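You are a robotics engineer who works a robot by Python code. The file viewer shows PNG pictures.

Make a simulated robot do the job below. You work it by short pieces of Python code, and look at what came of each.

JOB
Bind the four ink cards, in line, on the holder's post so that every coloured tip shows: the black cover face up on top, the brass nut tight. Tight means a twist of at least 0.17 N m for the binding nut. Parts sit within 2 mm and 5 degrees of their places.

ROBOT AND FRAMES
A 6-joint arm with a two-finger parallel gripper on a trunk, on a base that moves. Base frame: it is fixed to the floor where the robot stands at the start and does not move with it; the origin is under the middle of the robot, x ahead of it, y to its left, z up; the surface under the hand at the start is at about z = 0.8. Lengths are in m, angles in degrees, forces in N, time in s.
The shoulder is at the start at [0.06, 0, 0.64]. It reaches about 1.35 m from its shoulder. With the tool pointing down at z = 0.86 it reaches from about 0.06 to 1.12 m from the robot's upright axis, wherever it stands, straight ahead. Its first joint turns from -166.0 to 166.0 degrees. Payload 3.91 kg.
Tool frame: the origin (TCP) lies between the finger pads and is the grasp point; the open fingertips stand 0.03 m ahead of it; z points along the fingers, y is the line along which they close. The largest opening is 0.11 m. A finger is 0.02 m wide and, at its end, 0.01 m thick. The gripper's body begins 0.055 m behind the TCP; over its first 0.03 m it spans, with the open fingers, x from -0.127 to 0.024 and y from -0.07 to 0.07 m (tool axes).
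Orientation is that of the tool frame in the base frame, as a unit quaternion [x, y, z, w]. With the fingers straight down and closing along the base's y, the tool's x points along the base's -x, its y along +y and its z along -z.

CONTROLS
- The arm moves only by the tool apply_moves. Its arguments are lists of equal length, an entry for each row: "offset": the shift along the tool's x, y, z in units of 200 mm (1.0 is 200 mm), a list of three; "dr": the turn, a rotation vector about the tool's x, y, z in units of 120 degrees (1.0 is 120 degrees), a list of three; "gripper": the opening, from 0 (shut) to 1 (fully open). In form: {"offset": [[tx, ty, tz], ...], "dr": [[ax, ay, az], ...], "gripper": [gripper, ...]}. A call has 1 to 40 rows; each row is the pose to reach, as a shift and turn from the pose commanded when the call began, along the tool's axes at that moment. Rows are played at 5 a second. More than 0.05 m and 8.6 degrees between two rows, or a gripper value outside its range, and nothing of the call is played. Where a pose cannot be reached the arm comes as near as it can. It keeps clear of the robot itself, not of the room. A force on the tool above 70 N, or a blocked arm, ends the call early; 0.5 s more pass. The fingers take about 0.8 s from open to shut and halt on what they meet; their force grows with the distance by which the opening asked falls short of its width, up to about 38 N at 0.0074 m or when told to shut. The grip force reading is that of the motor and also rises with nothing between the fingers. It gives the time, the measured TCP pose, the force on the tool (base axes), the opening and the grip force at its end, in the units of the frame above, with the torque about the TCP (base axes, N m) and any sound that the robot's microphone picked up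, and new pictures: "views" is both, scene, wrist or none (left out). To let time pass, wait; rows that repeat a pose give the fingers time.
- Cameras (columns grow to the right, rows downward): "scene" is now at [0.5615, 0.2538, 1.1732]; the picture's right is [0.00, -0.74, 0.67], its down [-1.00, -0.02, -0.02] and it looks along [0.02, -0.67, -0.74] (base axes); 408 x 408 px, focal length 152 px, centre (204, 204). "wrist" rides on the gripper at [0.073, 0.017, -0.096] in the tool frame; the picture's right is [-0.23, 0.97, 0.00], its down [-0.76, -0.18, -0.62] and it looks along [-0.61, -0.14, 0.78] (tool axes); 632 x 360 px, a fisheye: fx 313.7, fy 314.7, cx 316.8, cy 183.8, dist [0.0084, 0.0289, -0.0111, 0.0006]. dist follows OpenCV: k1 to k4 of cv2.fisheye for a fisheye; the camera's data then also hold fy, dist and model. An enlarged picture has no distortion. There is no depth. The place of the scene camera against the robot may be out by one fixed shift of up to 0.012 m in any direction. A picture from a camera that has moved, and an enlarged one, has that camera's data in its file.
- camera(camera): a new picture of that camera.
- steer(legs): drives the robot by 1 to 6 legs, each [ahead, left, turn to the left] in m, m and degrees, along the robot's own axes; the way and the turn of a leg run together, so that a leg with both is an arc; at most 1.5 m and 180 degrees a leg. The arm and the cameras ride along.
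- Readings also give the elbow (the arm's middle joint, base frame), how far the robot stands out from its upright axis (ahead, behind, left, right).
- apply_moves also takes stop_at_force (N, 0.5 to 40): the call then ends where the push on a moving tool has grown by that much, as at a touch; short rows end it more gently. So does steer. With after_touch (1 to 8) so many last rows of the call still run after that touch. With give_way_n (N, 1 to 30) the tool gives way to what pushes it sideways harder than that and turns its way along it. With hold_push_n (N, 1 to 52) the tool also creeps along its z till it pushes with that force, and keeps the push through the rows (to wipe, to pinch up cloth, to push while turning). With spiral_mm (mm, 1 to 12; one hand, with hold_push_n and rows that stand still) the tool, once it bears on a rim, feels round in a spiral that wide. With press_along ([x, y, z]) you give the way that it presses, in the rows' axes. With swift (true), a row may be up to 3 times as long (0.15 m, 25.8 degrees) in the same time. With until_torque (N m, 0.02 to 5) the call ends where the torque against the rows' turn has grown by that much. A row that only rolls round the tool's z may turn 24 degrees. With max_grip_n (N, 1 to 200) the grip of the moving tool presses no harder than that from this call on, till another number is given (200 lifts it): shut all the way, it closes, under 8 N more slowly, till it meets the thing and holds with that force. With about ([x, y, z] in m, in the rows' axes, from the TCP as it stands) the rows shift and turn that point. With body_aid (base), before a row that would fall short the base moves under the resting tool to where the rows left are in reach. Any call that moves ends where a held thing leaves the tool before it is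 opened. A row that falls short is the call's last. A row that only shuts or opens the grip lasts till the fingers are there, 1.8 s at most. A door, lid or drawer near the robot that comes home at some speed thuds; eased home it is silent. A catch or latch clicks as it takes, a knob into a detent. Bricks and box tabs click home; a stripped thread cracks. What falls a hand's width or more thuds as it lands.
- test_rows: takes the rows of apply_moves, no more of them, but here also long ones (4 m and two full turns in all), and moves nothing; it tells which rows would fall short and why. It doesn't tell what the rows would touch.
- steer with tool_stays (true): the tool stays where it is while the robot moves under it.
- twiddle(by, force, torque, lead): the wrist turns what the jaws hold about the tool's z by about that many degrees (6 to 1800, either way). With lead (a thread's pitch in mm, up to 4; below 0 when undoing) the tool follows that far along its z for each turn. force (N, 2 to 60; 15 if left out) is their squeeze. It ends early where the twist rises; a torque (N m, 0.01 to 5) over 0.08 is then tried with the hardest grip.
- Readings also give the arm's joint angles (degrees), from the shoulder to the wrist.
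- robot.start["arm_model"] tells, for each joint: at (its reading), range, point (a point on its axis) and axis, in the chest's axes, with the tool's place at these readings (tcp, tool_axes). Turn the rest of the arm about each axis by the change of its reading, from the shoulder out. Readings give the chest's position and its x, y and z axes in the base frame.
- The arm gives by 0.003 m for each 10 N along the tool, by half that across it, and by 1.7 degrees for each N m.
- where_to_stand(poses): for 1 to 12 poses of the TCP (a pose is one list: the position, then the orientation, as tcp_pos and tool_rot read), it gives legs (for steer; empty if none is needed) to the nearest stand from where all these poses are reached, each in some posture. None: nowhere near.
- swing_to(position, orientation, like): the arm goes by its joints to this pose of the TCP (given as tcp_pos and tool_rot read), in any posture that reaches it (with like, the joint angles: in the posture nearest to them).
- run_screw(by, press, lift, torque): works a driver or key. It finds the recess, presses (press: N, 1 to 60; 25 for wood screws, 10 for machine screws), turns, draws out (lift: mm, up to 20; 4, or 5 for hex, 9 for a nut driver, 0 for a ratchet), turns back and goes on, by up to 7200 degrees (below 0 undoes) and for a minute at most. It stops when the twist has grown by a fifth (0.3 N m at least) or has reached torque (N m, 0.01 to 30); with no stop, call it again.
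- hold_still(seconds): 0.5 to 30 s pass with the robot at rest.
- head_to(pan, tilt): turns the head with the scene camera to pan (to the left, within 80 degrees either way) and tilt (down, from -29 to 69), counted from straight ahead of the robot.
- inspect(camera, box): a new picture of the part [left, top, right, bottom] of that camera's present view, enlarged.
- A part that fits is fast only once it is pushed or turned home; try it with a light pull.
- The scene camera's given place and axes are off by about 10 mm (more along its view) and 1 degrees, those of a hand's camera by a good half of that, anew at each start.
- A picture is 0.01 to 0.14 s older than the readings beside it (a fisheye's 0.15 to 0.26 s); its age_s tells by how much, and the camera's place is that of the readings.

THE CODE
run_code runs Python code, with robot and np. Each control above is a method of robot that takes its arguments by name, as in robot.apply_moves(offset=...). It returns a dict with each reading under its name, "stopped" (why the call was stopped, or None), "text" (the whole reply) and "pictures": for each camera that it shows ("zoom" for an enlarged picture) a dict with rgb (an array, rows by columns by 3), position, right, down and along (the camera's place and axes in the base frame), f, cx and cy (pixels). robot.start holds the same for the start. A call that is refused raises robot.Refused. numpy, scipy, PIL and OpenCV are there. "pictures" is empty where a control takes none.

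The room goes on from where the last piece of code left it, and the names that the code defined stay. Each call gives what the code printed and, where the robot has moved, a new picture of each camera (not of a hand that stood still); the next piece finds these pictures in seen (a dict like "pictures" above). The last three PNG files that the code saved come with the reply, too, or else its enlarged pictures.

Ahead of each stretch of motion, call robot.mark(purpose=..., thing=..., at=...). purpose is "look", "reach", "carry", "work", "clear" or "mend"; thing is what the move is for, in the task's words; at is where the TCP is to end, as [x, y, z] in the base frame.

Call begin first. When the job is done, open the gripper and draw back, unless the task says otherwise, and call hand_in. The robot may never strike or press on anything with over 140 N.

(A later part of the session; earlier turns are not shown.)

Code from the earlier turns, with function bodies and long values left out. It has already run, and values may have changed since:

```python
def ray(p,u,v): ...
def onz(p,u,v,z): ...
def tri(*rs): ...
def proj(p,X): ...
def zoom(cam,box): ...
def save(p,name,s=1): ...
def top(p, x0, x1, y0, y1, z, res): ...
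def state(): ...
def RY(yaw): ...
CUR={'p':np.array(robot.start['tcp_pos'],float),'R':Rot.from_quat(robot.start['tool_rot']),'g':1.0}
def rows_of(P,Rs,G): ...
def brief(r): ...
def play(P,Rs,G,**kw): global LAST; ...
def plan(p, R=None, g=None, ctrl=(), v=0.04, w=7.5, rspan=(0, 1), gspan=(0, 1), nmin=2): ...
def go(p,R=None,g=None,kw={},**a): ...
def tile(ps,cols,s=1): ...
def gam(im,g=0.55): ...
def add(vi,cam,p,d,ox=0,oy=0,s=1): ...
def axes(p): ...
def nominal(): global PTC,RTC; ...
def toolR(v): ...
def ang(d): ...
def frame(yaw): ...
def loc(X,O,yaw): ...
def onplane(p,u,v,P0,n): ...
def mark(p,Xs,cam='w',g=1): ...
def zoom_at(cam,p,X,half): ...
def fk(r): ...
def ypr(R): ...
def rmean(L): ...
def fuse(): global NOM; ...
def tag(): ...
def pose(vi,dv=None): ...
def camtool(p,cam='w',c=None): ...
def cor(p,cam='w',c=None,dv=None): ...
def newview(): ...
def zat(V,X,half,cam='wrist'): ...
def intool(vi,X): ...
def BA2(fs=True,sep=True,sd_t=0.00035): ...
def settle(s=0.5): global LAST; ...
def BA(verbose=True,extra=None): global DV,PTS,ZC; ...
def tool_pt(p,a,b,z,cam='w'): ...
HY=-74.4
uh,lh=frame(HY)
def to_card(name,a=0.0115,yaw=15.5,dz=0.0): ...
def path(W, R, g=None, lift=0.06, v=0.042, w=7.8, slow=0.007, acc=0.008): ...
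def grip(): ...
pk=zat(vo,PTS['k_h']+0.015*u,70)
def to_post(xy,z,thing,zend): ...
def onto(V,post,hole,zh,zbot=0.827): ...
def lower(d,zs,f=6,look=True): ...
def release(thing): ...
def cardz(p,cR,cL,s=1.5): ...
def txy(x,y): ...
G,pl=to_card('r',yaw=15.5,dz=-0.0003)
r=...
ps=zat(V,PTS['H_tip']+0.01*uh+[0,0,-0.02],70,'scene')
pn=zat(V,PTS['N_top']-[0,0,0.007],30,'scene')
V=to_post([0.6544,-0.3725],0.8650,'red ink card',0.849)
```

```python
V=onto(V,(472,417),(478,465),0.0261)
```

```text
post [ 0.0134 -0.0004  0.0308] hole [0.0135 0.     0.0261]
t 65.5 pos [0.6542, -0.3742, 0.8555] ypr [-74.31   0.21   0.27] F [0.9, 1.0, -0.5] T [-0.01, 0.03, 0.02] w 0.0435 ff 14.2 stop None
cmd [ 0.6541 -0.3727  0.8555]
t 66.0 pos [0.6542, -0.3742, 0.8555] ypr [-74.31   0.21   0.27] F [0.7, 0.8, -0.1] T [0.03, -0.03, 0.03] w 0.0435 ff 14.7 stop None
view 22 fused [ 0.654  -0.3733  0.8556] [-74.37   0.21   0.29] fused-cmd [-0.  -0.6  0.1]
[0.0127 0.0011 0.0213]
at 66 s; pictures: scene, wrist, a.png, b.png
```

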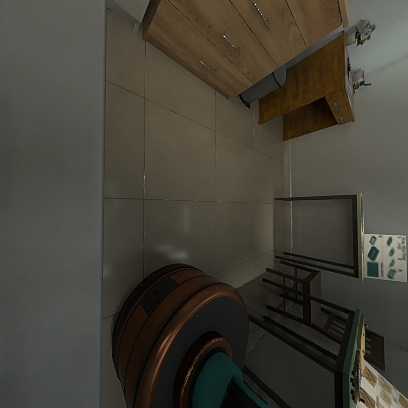

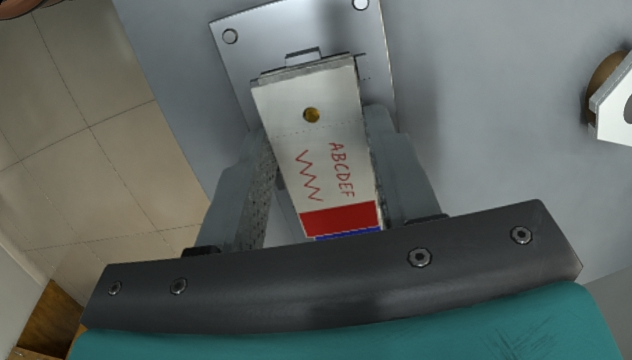

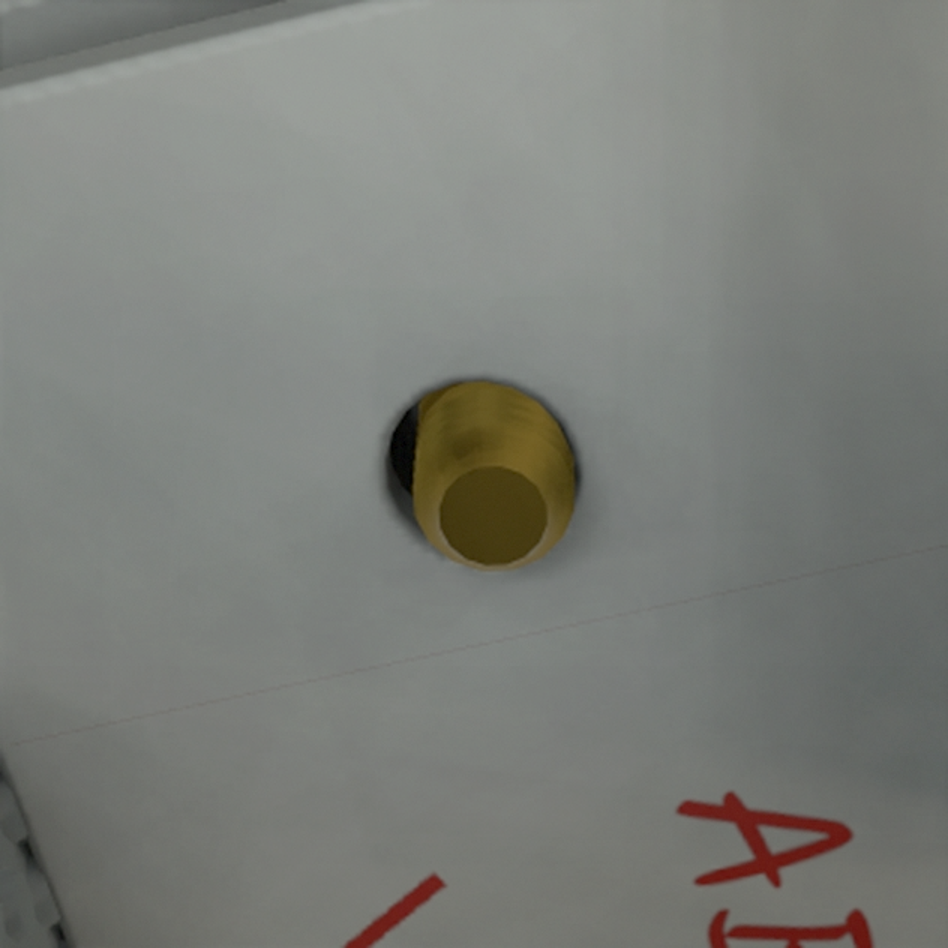

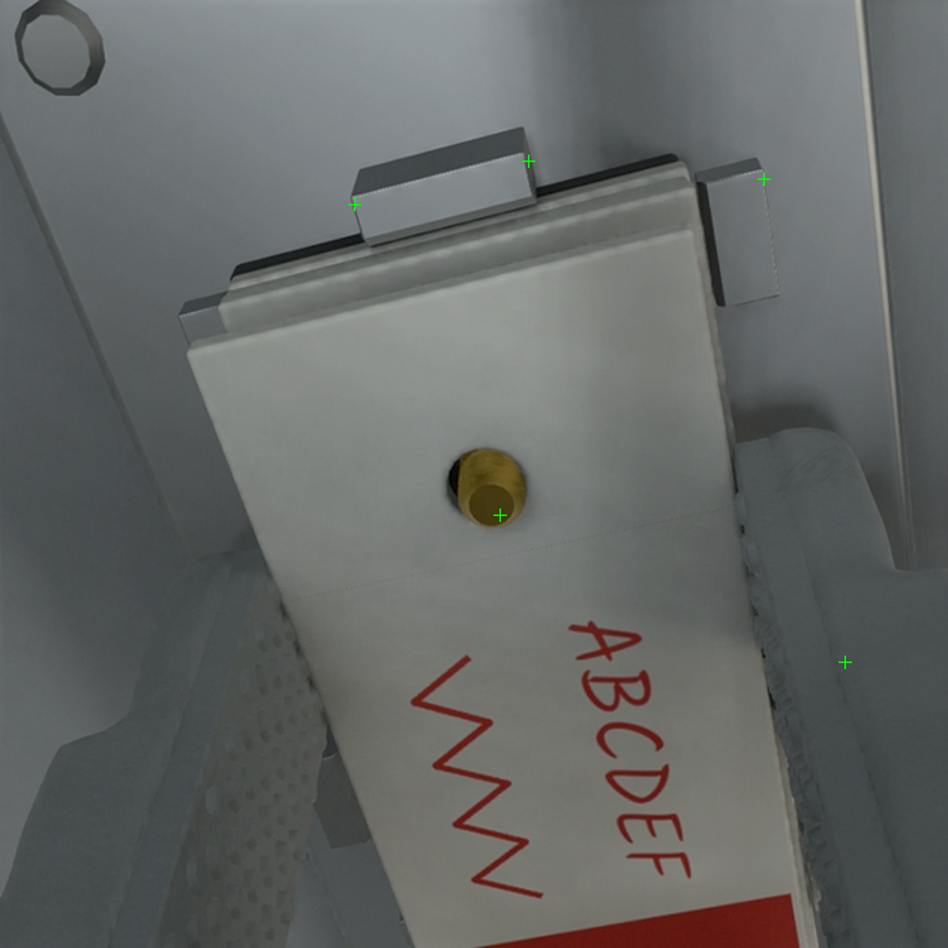

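```python
r=lower(txy(0.00025,0.0007),[0.0003,0.0015,0.0035,0.0053,0.0063],look=False)
if not r['stopped'] or r['tcp_pos'][2]<0.8508:
    if r['contact_force'][2]<4: V=release('red ink card')
```

```text
t 67.8 pos [0.6546, -0.3733, 0.8528] ypr [-74.31   0.21   0.27] F [2.0, 0.1, 2.6] T [0.06, -0.04, 0.02] w 0.0435 ff 14.5 stop stopped in row 5: the force on the tool changed by as much as was asked; the commanded pose now lies on the row's line, as far along as the tool got
cmd [ 0.6547 -0.3723  0.8528]
at 68 s; pictures: scene, wrist
```

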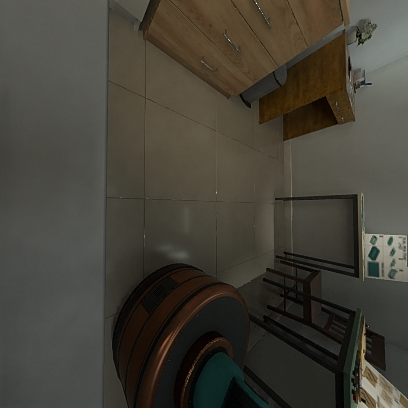

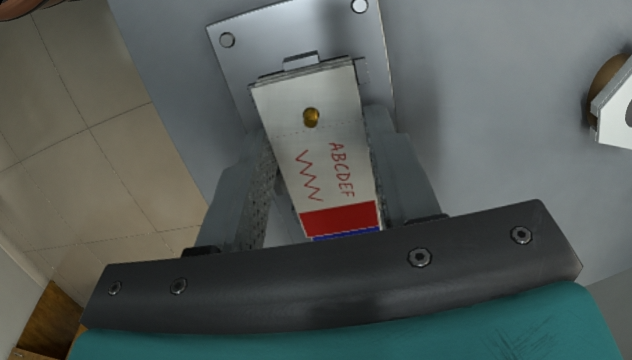

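```python
V=newview();V['z'].append(zoom('wrist',[281,86,341,146]));V['z'].append(zoom('wrist',[220,30,400,210]));tag()
save(gam(V['z'][0],0.7),'a.png',1.5);save(mark(V['z'][1],list(PTS.values()),g=0.7),'b.png',1.5)
```

```text
view 23 fused [ 0.6545 -0.3726  0.8527] [-74.41   0.27   0.31] fused-cmd [-0.1 -0.3 -0.1]
at 68 s; pictures: a.png, b.png
```

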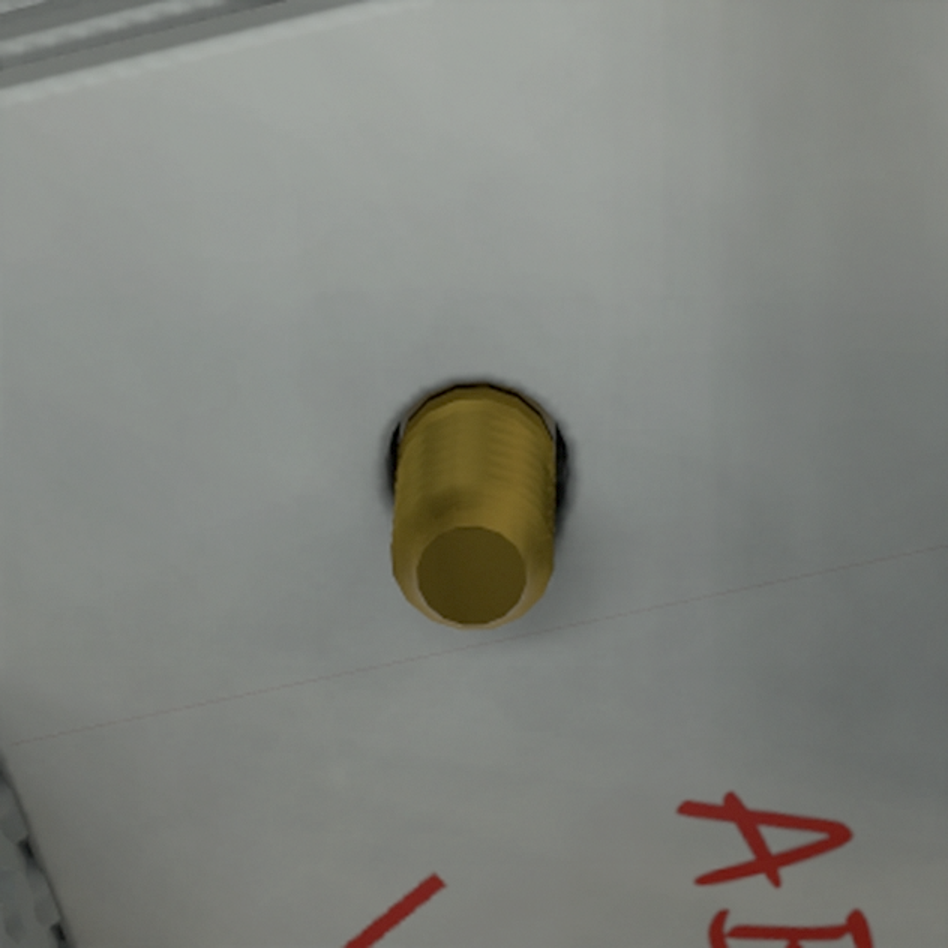

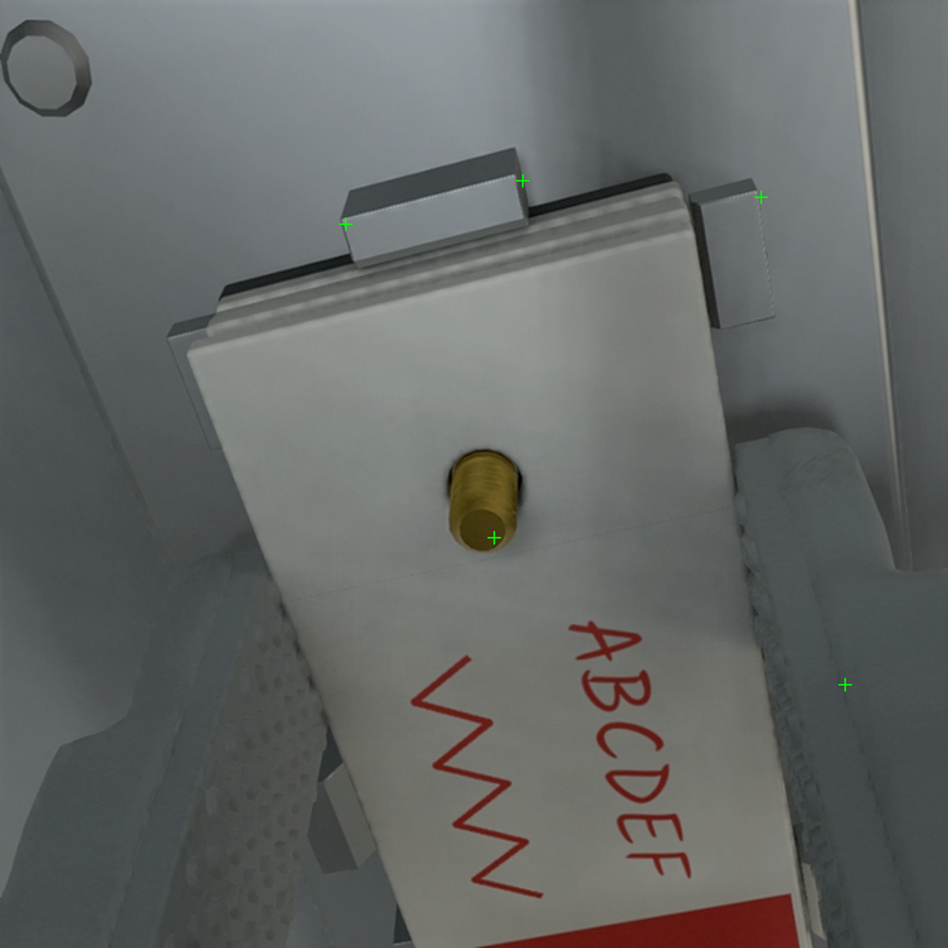

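```python
a=tool_pt(V['z'][0],472/1.5,576/1.5,0.0261-0.0077);b=tool_pt(V['z'][0],478/1.5,465/1.5,0.0261);print(a-b)
r=lower(txy(np.clip(a[0]-b[0],-0.0008,-0.0005),np.clip(a[1]-b[1],-0.0002,0.0002)),[-0.0005,0,0.0015,0.0028,0.0036],look=False)
if (not r['stopped'] or r['tcp_pos'][2]<0.8508) and r['contact_force'][2]<4: V=release('red ink card')
```

```text
[-0.0006 -0.0002 -0.0077]
t 69.0 pos [0.656, -0.3731, 0.8505] ypr [-74.31   0.28   0.37] F [1.4, 0.5, 3.0] T [-0.02, -0.07, 0.06] w 0.0435 ff 14.4 stop None
cmd [ 0.6546 -0.373   0.8492]
t 70.1 pos [0.6536, -0.3738, 0.8487] ypr [-74.31   0.09  -0.07] F [0.0, -0.8, -0.3] T [-0.02, 0.0, 0.01] w 0.0545 ff 0.0 stop None
view 24 fused [ 0.6542 -0.3736  0.8488] [-74.33   0.2   -0.08] fused-cmd [-0.4 -0.6 -0.4]
[0.013  0.0011 0.0144]
at 70 s; pictures: scene, wrist, a.png
```

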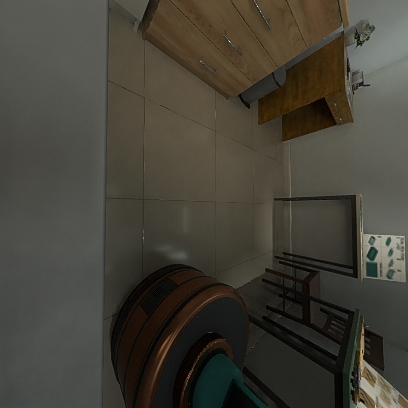

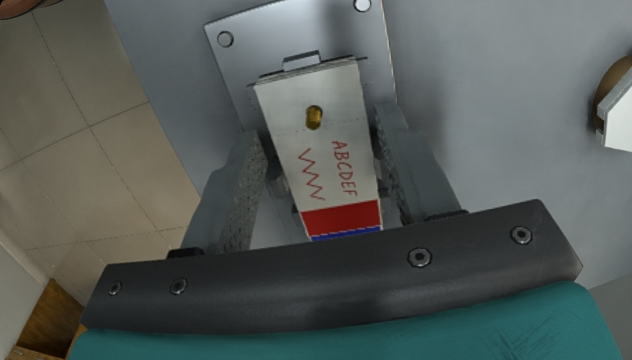

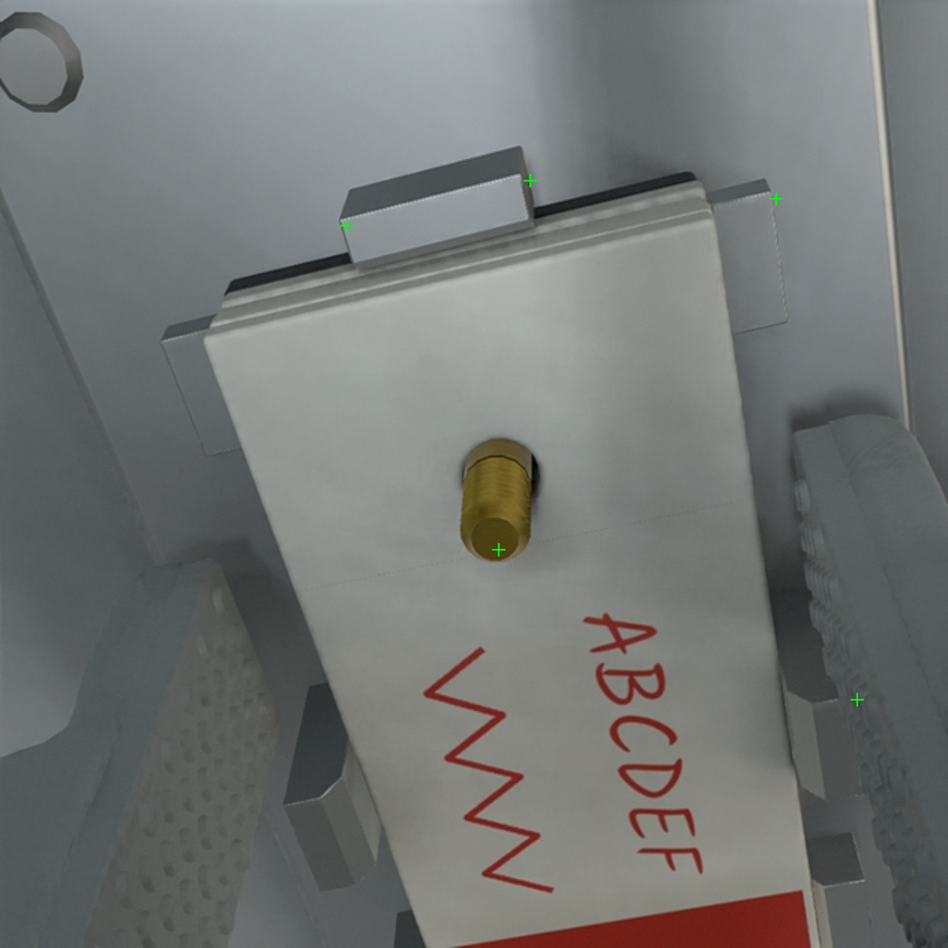

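```python
q=cor(pk);zk=ZC
Hk=onz(q,411/1.5,367/1.5,zk);print(Hk,PTS['k_h'])
for n,(a,b,z) in dict(cR=(140,208,zk),cL=(745,56,zk),oL=(587,839,zk),eR=(150,870,zk),r1a=(800,216,zk-.0025),r1b=(800,309,zk-.0025),r1aR=(60,388,zk-.0025),r1bR=(60,473,zk-.0025),r2a=(700,688,zk-.0025)).items(): print(n,loc(onz(q,a/1.5,b/1.5,z),Hk,15.5))
q=cor(V['z'][0]);Pp=onz(q,495/1.5,538/1.5,0.8344);print(Pp)
for a,b,z in [(285,803,0.8293),(320,797,0.8293),(321,891,0.8293),(818,703,0.8293),(309,687,0.8075)]: print(loc(onz(q,a/1.5,b/1.5,z),Pp,HY))
```

```text
[ 0.5229 -0.0616  0.8138] [ 0.5236 -0.062   0.8134]
cR [-17.6 -21.5 813.8]
cL [-17.7  21.7 813.8]
oL [ 53.8  21.7 813.8]
eR [ 47.6 -21.8 813.8]
r1a [ -4.1  29.9 811.3]
r1b [  3.6  31.6 811.3]
r1aR [ -4.1 -27.7 811.3]
r1bR [  3.5 -28.1 811.3]
r2a [ 39.5  31.  811.3]
[ 0.6515 -0.3597  0.8344]
[ 26.5 -28.4 829.3]
[ 26.5 -24.8 829.3]
[ 38.5 -28.6 829.3]
[ 26.5  25.  829.3]
[ 26.8 -28.7 807.5]
at 70 s; pictures: none, as the robot has not moved
```

```python
G,pl=to_card('k',a=0.0128,yaw=15.5,dz=0.0005);print(len(pl[0]),robot.test_rows(**rows_of(*pl))['text'])
robot.mark(purpose='reach',thing='black cover',at=G.tolist())
r=play(*pl)
V=newview();print(intool(V['full']['vi'],PTS['k_h']))
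V['z'].append(zoom('wrist',[220,30,400,210]));tag();save(mark(V['z'][0],list(PTS.values()),g=0.6),'a.png',1.5)
ps=zat(V,PTS['H_tip']+0.01*uh+[0,0,-0.02],36,'scene');save(gam(ps,0.8),'b.png',2)
```

```text
18 every row is in reach
t 74.4 pos [0.5356, -0.0569, 0.8428] ypr [15.4  -0.03  0.23] F [0.2, 0.0, -0.3] T [-0.01, -0.02, -0.01] w 0.0545 ff 0.0 stop None
view 25 fused [ 0.5362 -0.0568  0.8419] [15.38 -0.04  0.3 ] fused-cmd [0.1 0.5 1.6]
[ 0.0136 -0.0018  0.0284]
at 74 s; pictures: scene, wrist, a.png, b.png
```

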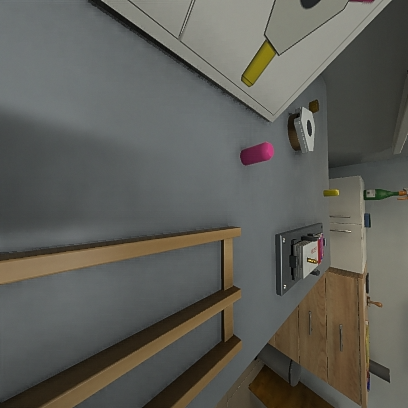

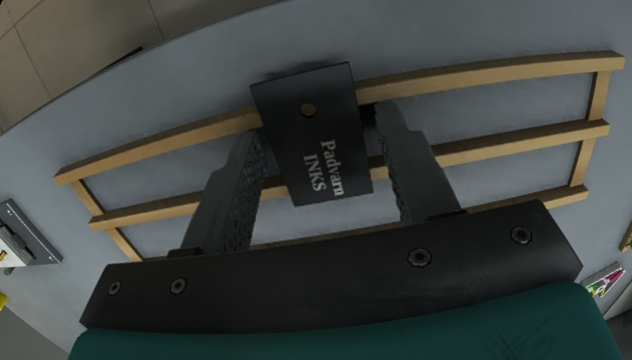

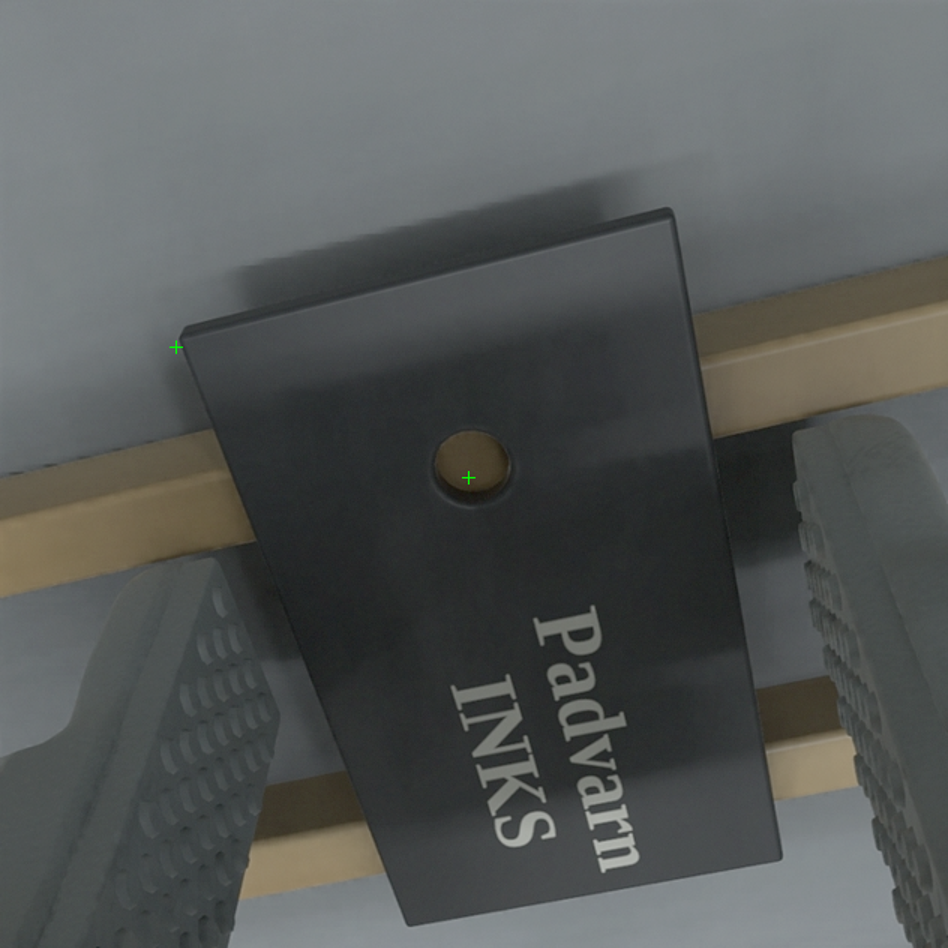

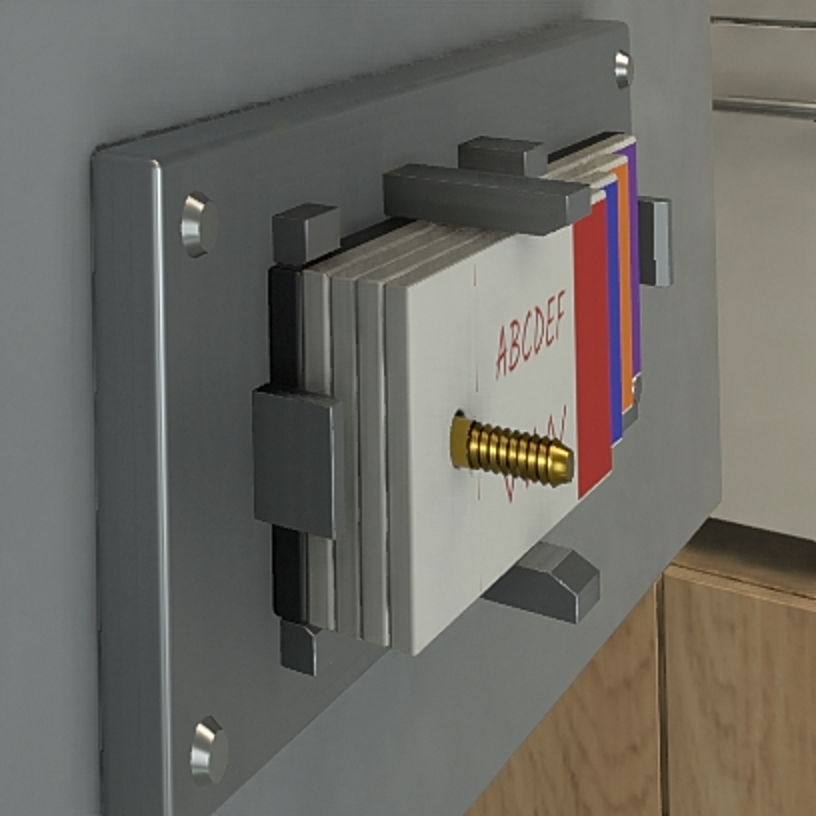

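```python
zh=cardz(V['z'][0],(180,338),(674,217));h=tool_pt(V['z'][0],472/1.5,466/1.5,0.0284);print(zh,h,tool_pt(V['z'][0],750/1.5,430/1.5,0.0312),tool_pt(V['z'][0],100/1.5,574/1.5,0.0312))
T=CUR['p']+txy(-0.0003,-0.001)+[0,0,-0.0017]
r=play([T,T],[CUR['R']]*2,[CUR['g'],0],max_grip_n=15)
V=newview();print(intool(V['full']['vi'],PTS['k_h']))
V['z'].append(zoom('wrist',[220,30,400,210]));tag();save(mark(V['z'][0],list(PTS.values()),g=0.6),'a.png',1.5)
```

```text
0.030453639262818716 [ 0.0145 -0.0011  0.0284] [0.0108 0.0243 0.0312] [ 0.0107 -0.0402  0.0312]
t 75.4 pos [0.5374, -0.0587, 0.8415] ypr [15.4   0.11  0.02] F [1.3, -1.5, 5.8] T [-0.08, -0.04, 0.03] w 0.0433 ff 14.0 stop None
view 26 fused [ 0.5369 -0.0583  0.8418] [15.4  0.1 -0. ] fused-cmd [ 0.3 -0.2  3.2]
[ 0.0138 -0.      0.0284]
at 75 s; pictures: scene, wrist, a.png
```

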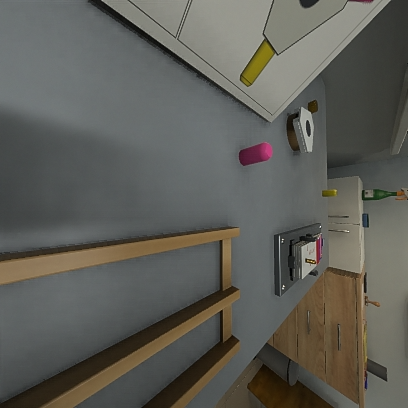

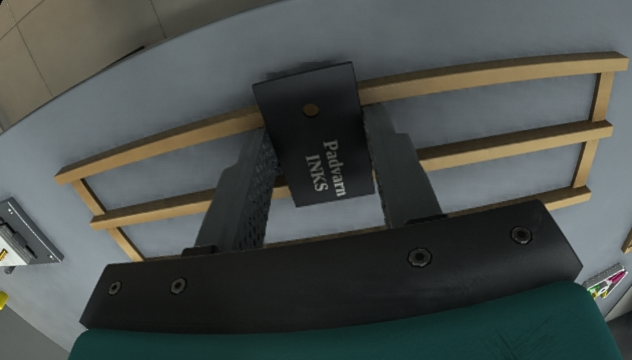

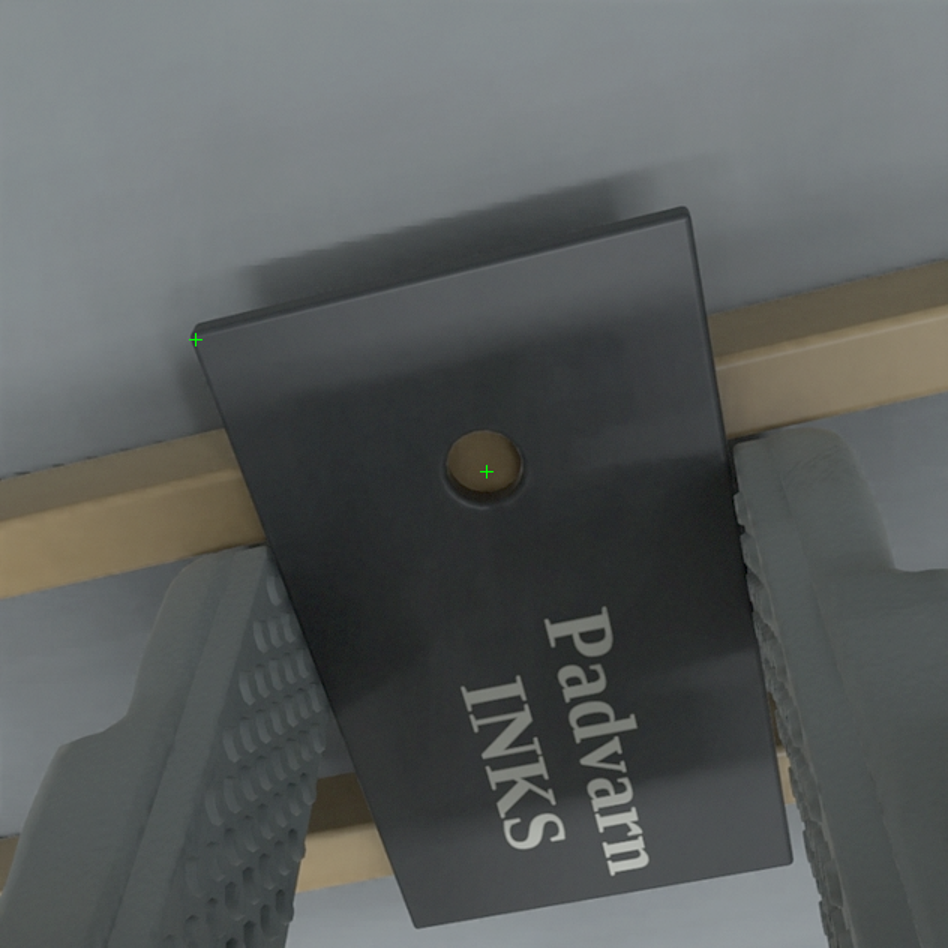

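```python
V=to_post([0.6552,-0.3738],0.8680,'black cover',0.854)
```

```text
t 79.3 pos [0.6548, -0.3747, 0.869] ypr [-74.47   0.18  -0.14] F [-0.1, -0.1, -0.2] T [-0.02, -0.01, 0.01] w 0.0432 ff 14.0 stop None
t 79.8 pos [0.6548, -0.3747, 0.8687] ypr [-74.47   0.18  -0.14] F [-0.8, 0.3, -0.3] T [-0.02, -0.01, 0.0] w 0.0432 ff 13.7 stop None
view 27 fused [ 0.6548 -0.3749  0.8689] [-74.42   0.23  -0.1 ] fused-cmd [-0.4 -1.1  0.9]
[0.0143 0.001  0.0346]
at 80 s; pictures: scene, wrist, a.png, b.png
```

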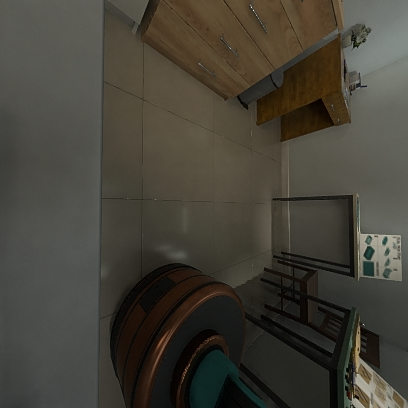

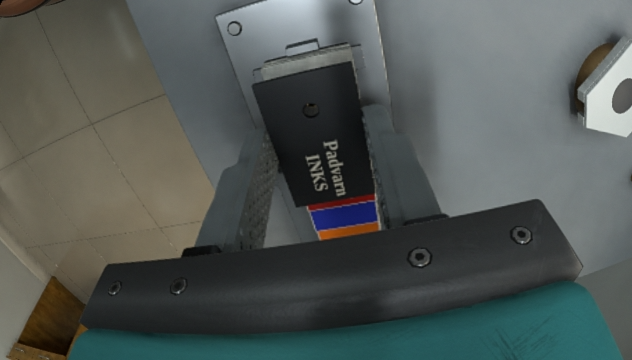

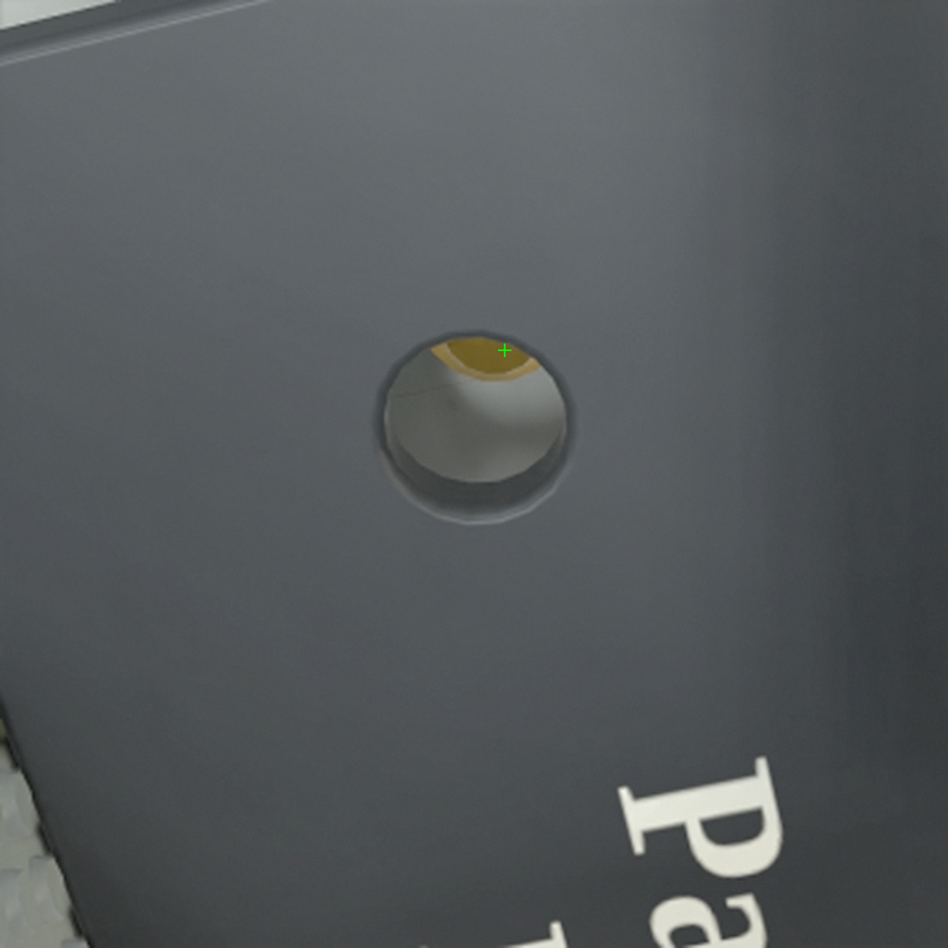

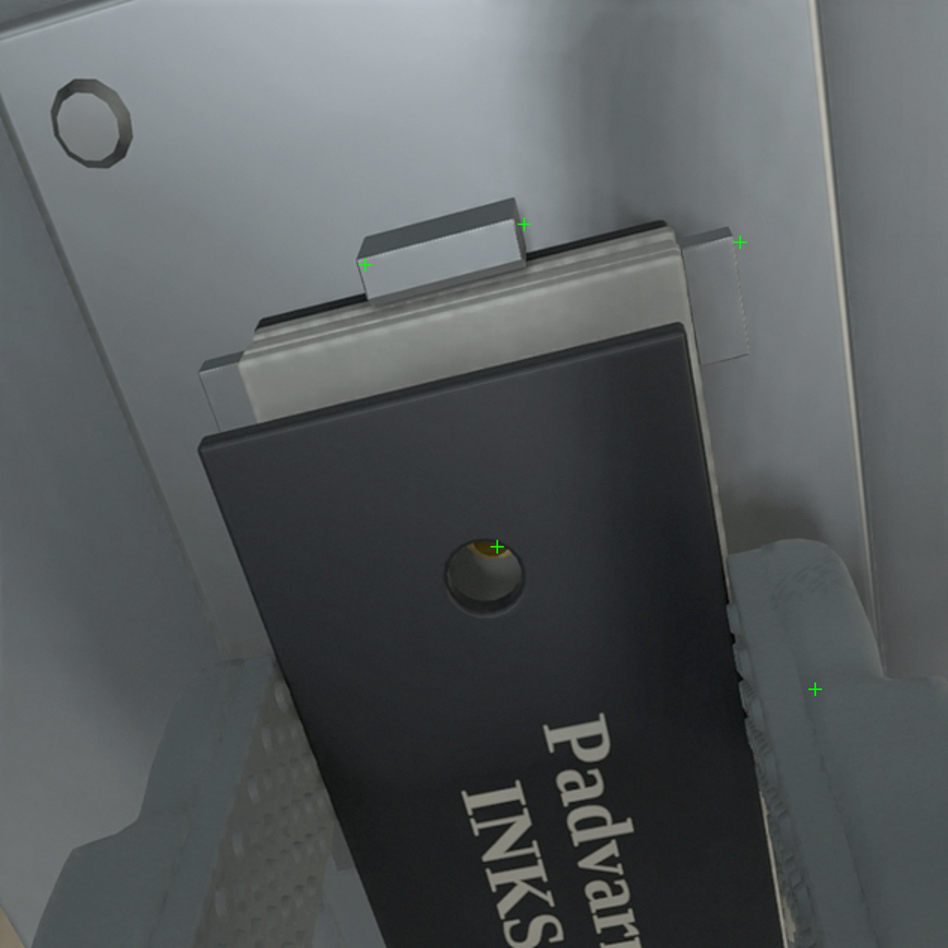

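```python
V=onto(V,(493,330),(475.5,427),0.0284)
```

```text
post [0.0152 0.0007 0.0346] hole [ 0.0142 -0.0001  0.0284]
t 81.4 pos [0.655, -0.3733, 0.8581] ypr [-74.47   0.18  -0.14] F [0.3, 0.0, 0.3] T [0.02, 0.04, 0.01] w 0.0432 ff 13.8 stop None
cmd [ 0.6557 -0.3726  0.857 ]
t 81.9 pos [0.655, -0.3732, 0.8581] ypr [-74.47   0.18  -0.14] F [-0.1, -0.3, 0.6] T [0.03, 0.01, 0.0] w 0.0432 ff 13.8 stop None
view 28 fused [ 0.6559 -0.374   0.8577] [-74.41   0.22  -0.1 ] fused-cmd [ 0.2 -1.4  0.8]
[ 0.0137 -0.0004  0.0234]
at 82 s; pictures: scene, wrist, a.png, b.png
```

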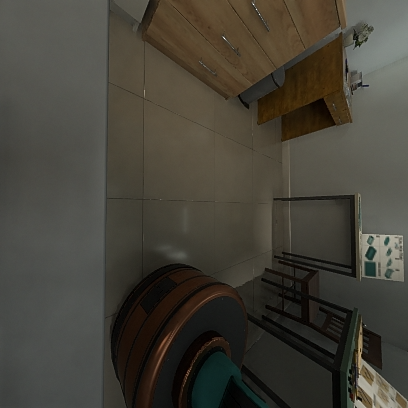

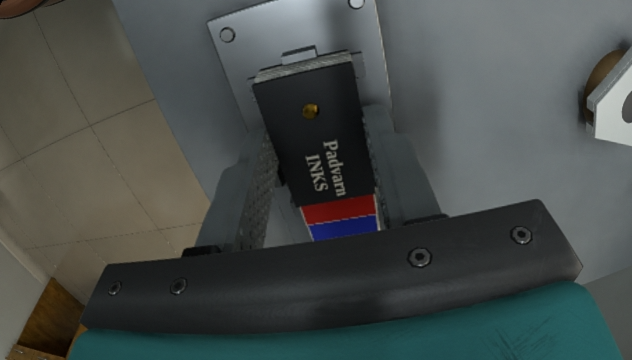

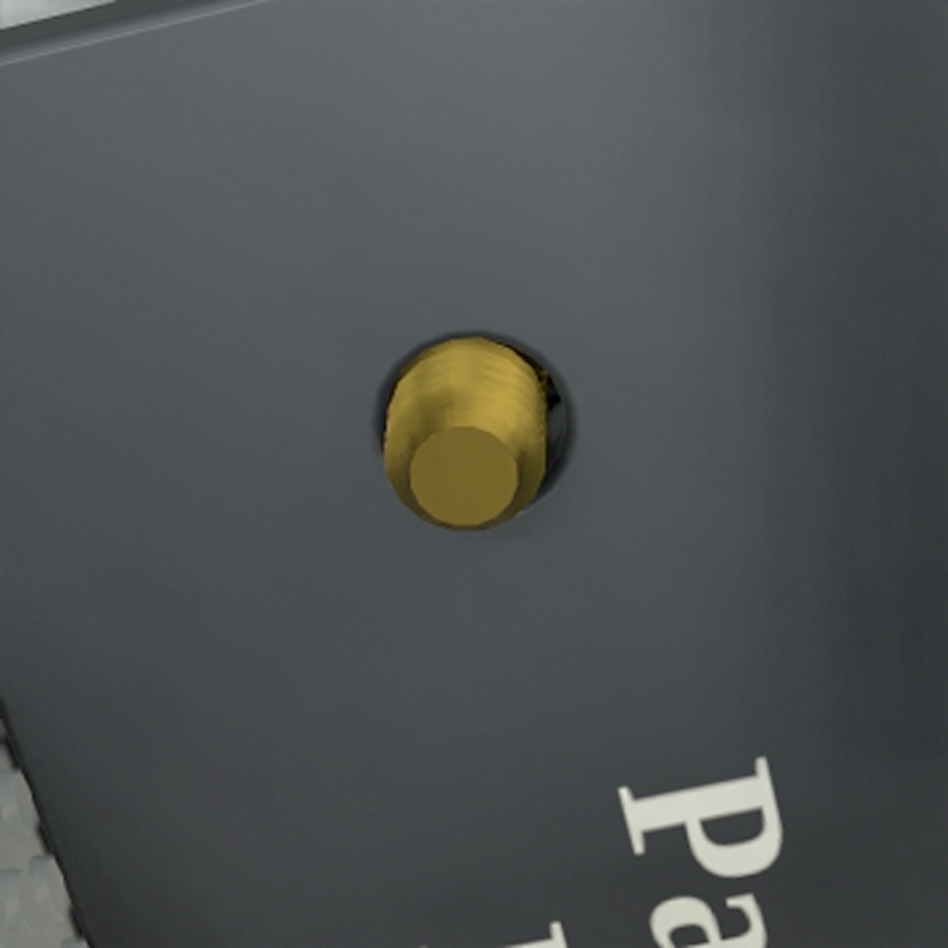

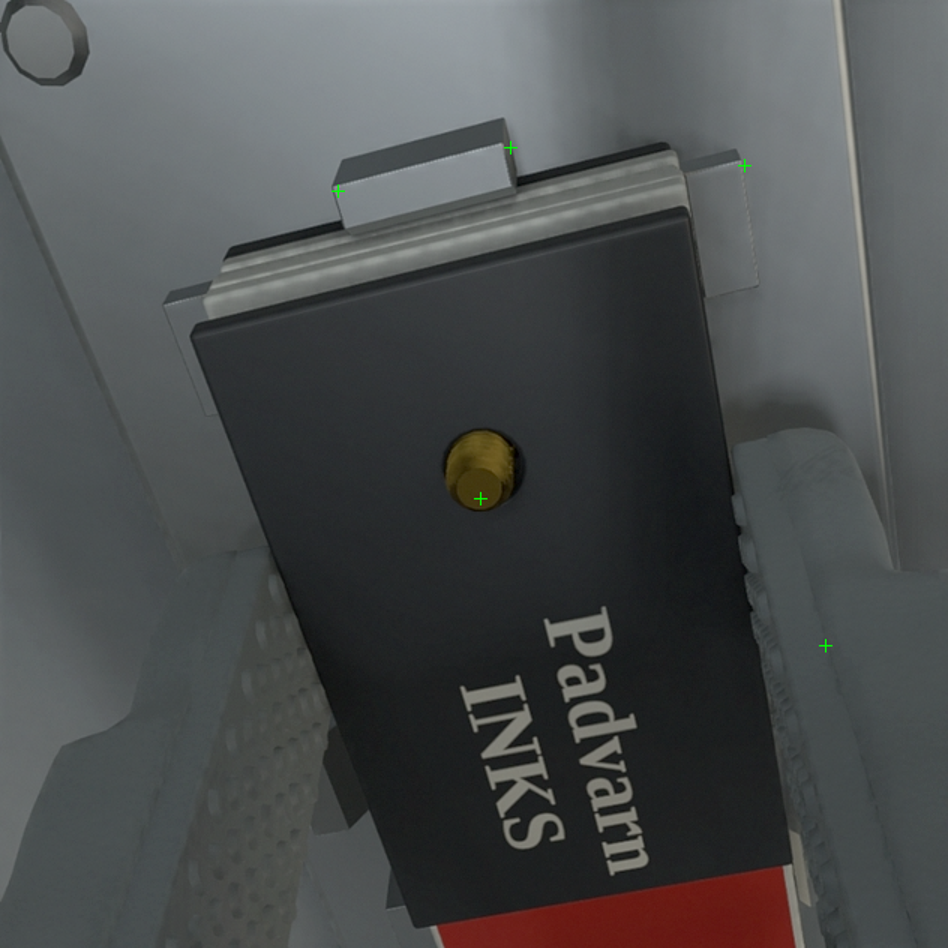

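```python
V=lower(txy(0.0002,-0.0002),[0.0005,0.0018,0.003,0.004])
```

```text
t 83.1 pos [0.6563, -0.3743, 0.8542] ypr [-74.47   0.34  -0.12] F [0.0, 0.4, 0.0] T [0.01, 0.0, -0.01] w 0.0432 ff 13.6 stop None
cmd [ 0.6555 -0.3724  0.853 ]
t 83.6 pos [0.6563, -0.3744, 0.8542] ypr [-74.47   0.18  -0.14] F [-0.1, 0.3, 0.5] T [0.02, -0.01, -0.03] w 0.0432 ff 14.1 stop None
view 29 fused [ 0.6561 -0.3739  0.8539] [-74.41   0.21  -0.09] fused-cmd [ 0.7 -1.4  0.9]
[ 0.0137 -0.0006  0.0195]
at 84 s; pictures: scene, wrist, a.png, b.png
```

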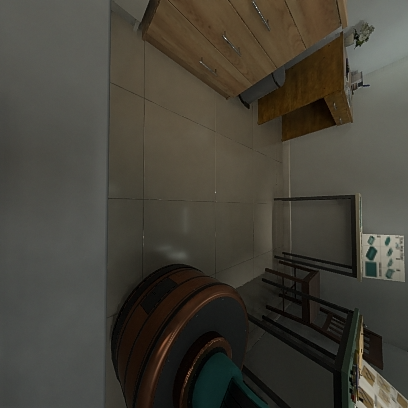

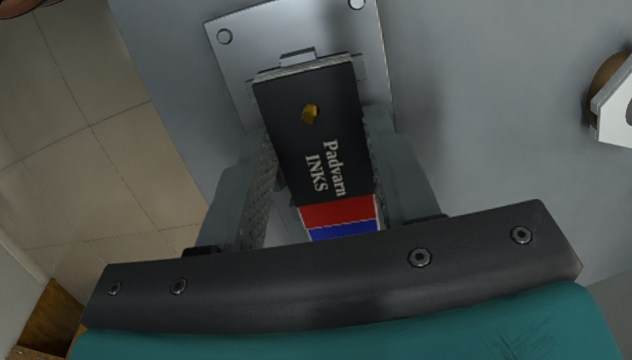

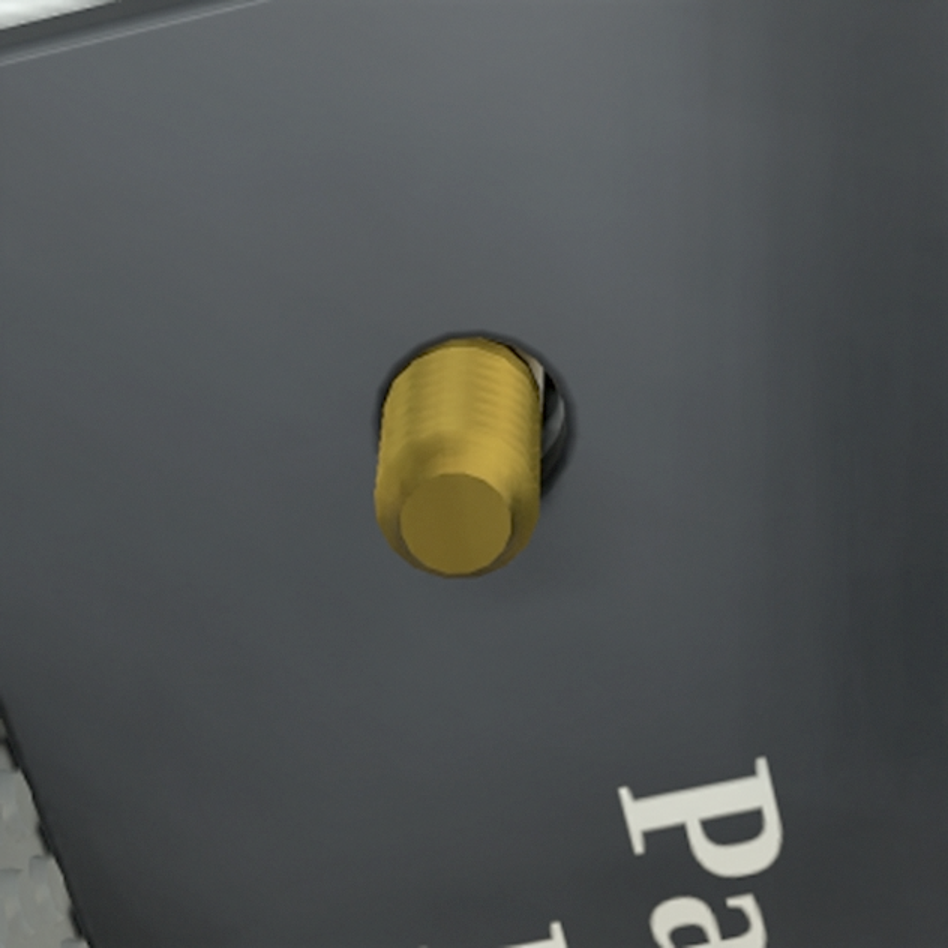

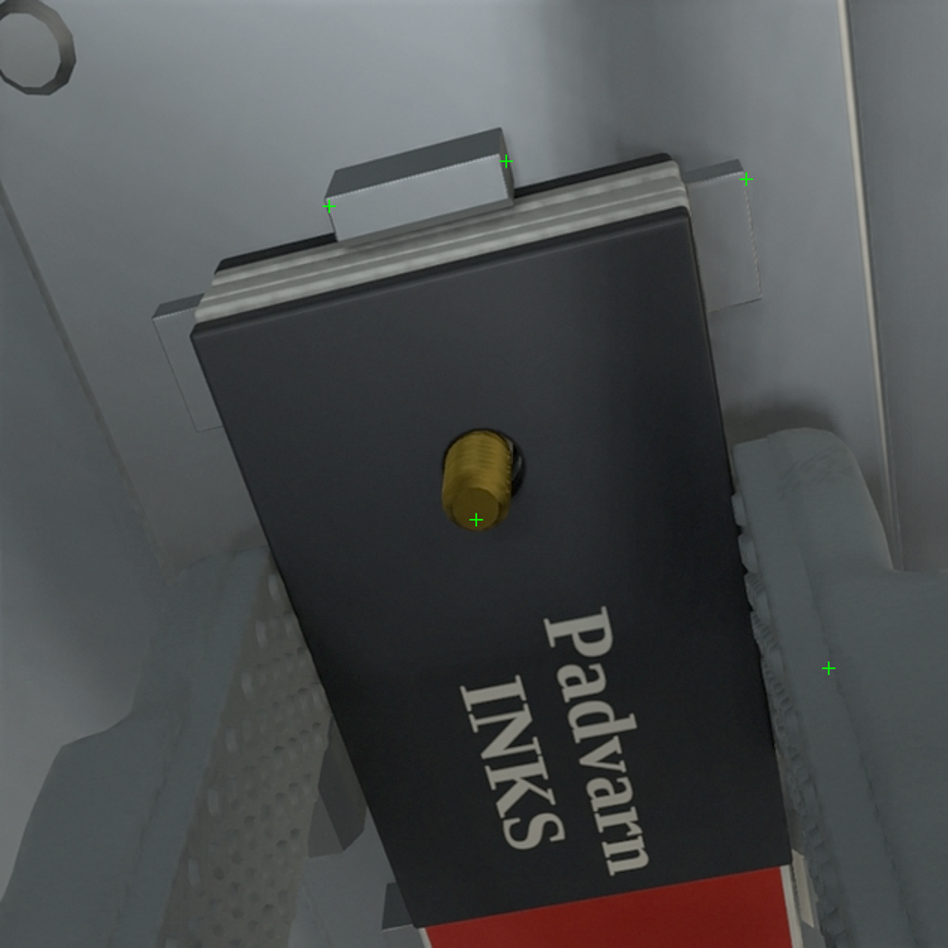

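```python
V=release('black cover');vc=V
save(mark(V['z'][0],list(PTS.values()),g=0.7),'c.png',1.5)
N=PTS['N_top'].copy();T=np.array([N[0],N[1]+0.001,0.858]);c0=CUR['p'].copy()
pl=path([c0+[0,0,0.022],None,T+[0,0,0.015],T],RY(15.5),g=0.044/0.11,lift=0.04)
print(len(pl[0]),np.array(pl[0]),robot.test_rows(**rows_of(*pl))['text'])
print(robot.test_rows(**rows_of([T,T-[0,0,0.025]],[RY(15.5)]*2,[.4,.4]))['text'])
```

```text
t 84.4 pos [0.6564, -0.3746, 0.8539] ypr [-74.47   0.34  -0.12] F [-0.8, -0.5, -0.4] T [-0.04, 0.01, 0.02] w 0.0545 ff 0.1 stop None
view 30 fused [ 0.6565 -0.374   0.8536] [-74.4    0.32  -0.1 ] fused-cmd [ 1.1 -1.6  0.7]
[ 0.014  -0.001   0.0193]
17 [[ 0.6555 -0.3724  0.8623]
 [ 0.6566 -0.3725  0.8791]
 [ 0.6773 -0.3747  0.8913]
 [ 0.7025 -0.3774  0.8972]
 [ 0.7281 -0.38    0.9008]
 [ 0.7539 -0.3827  0.903 ]
 [ 0.7798 -0.3855  0.9043]
 [ 0.8057 -0.3882  0.9047]
 [ 0.8316 -0.3909  0.9044]
 [ 0.8574 -0.3936  0.9032]
 [ 0.8832 -0.3963  0.9011]
 [ 0.9089 -0.399   0.8978]
 [ 0.9343 -0.4017  0.8925]
 [ 0.9549 -0.4038  0.8845]
 [ 0.9639 -0.4048  0.8721]
 [ 0.9639 -0.4048  0.862 ]
 [ 0.9639 -0.4048  0.858 ]] every row is in reach
every row is in reach
at 84 s; pictures: scene, wrist, a.png, c.png
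```

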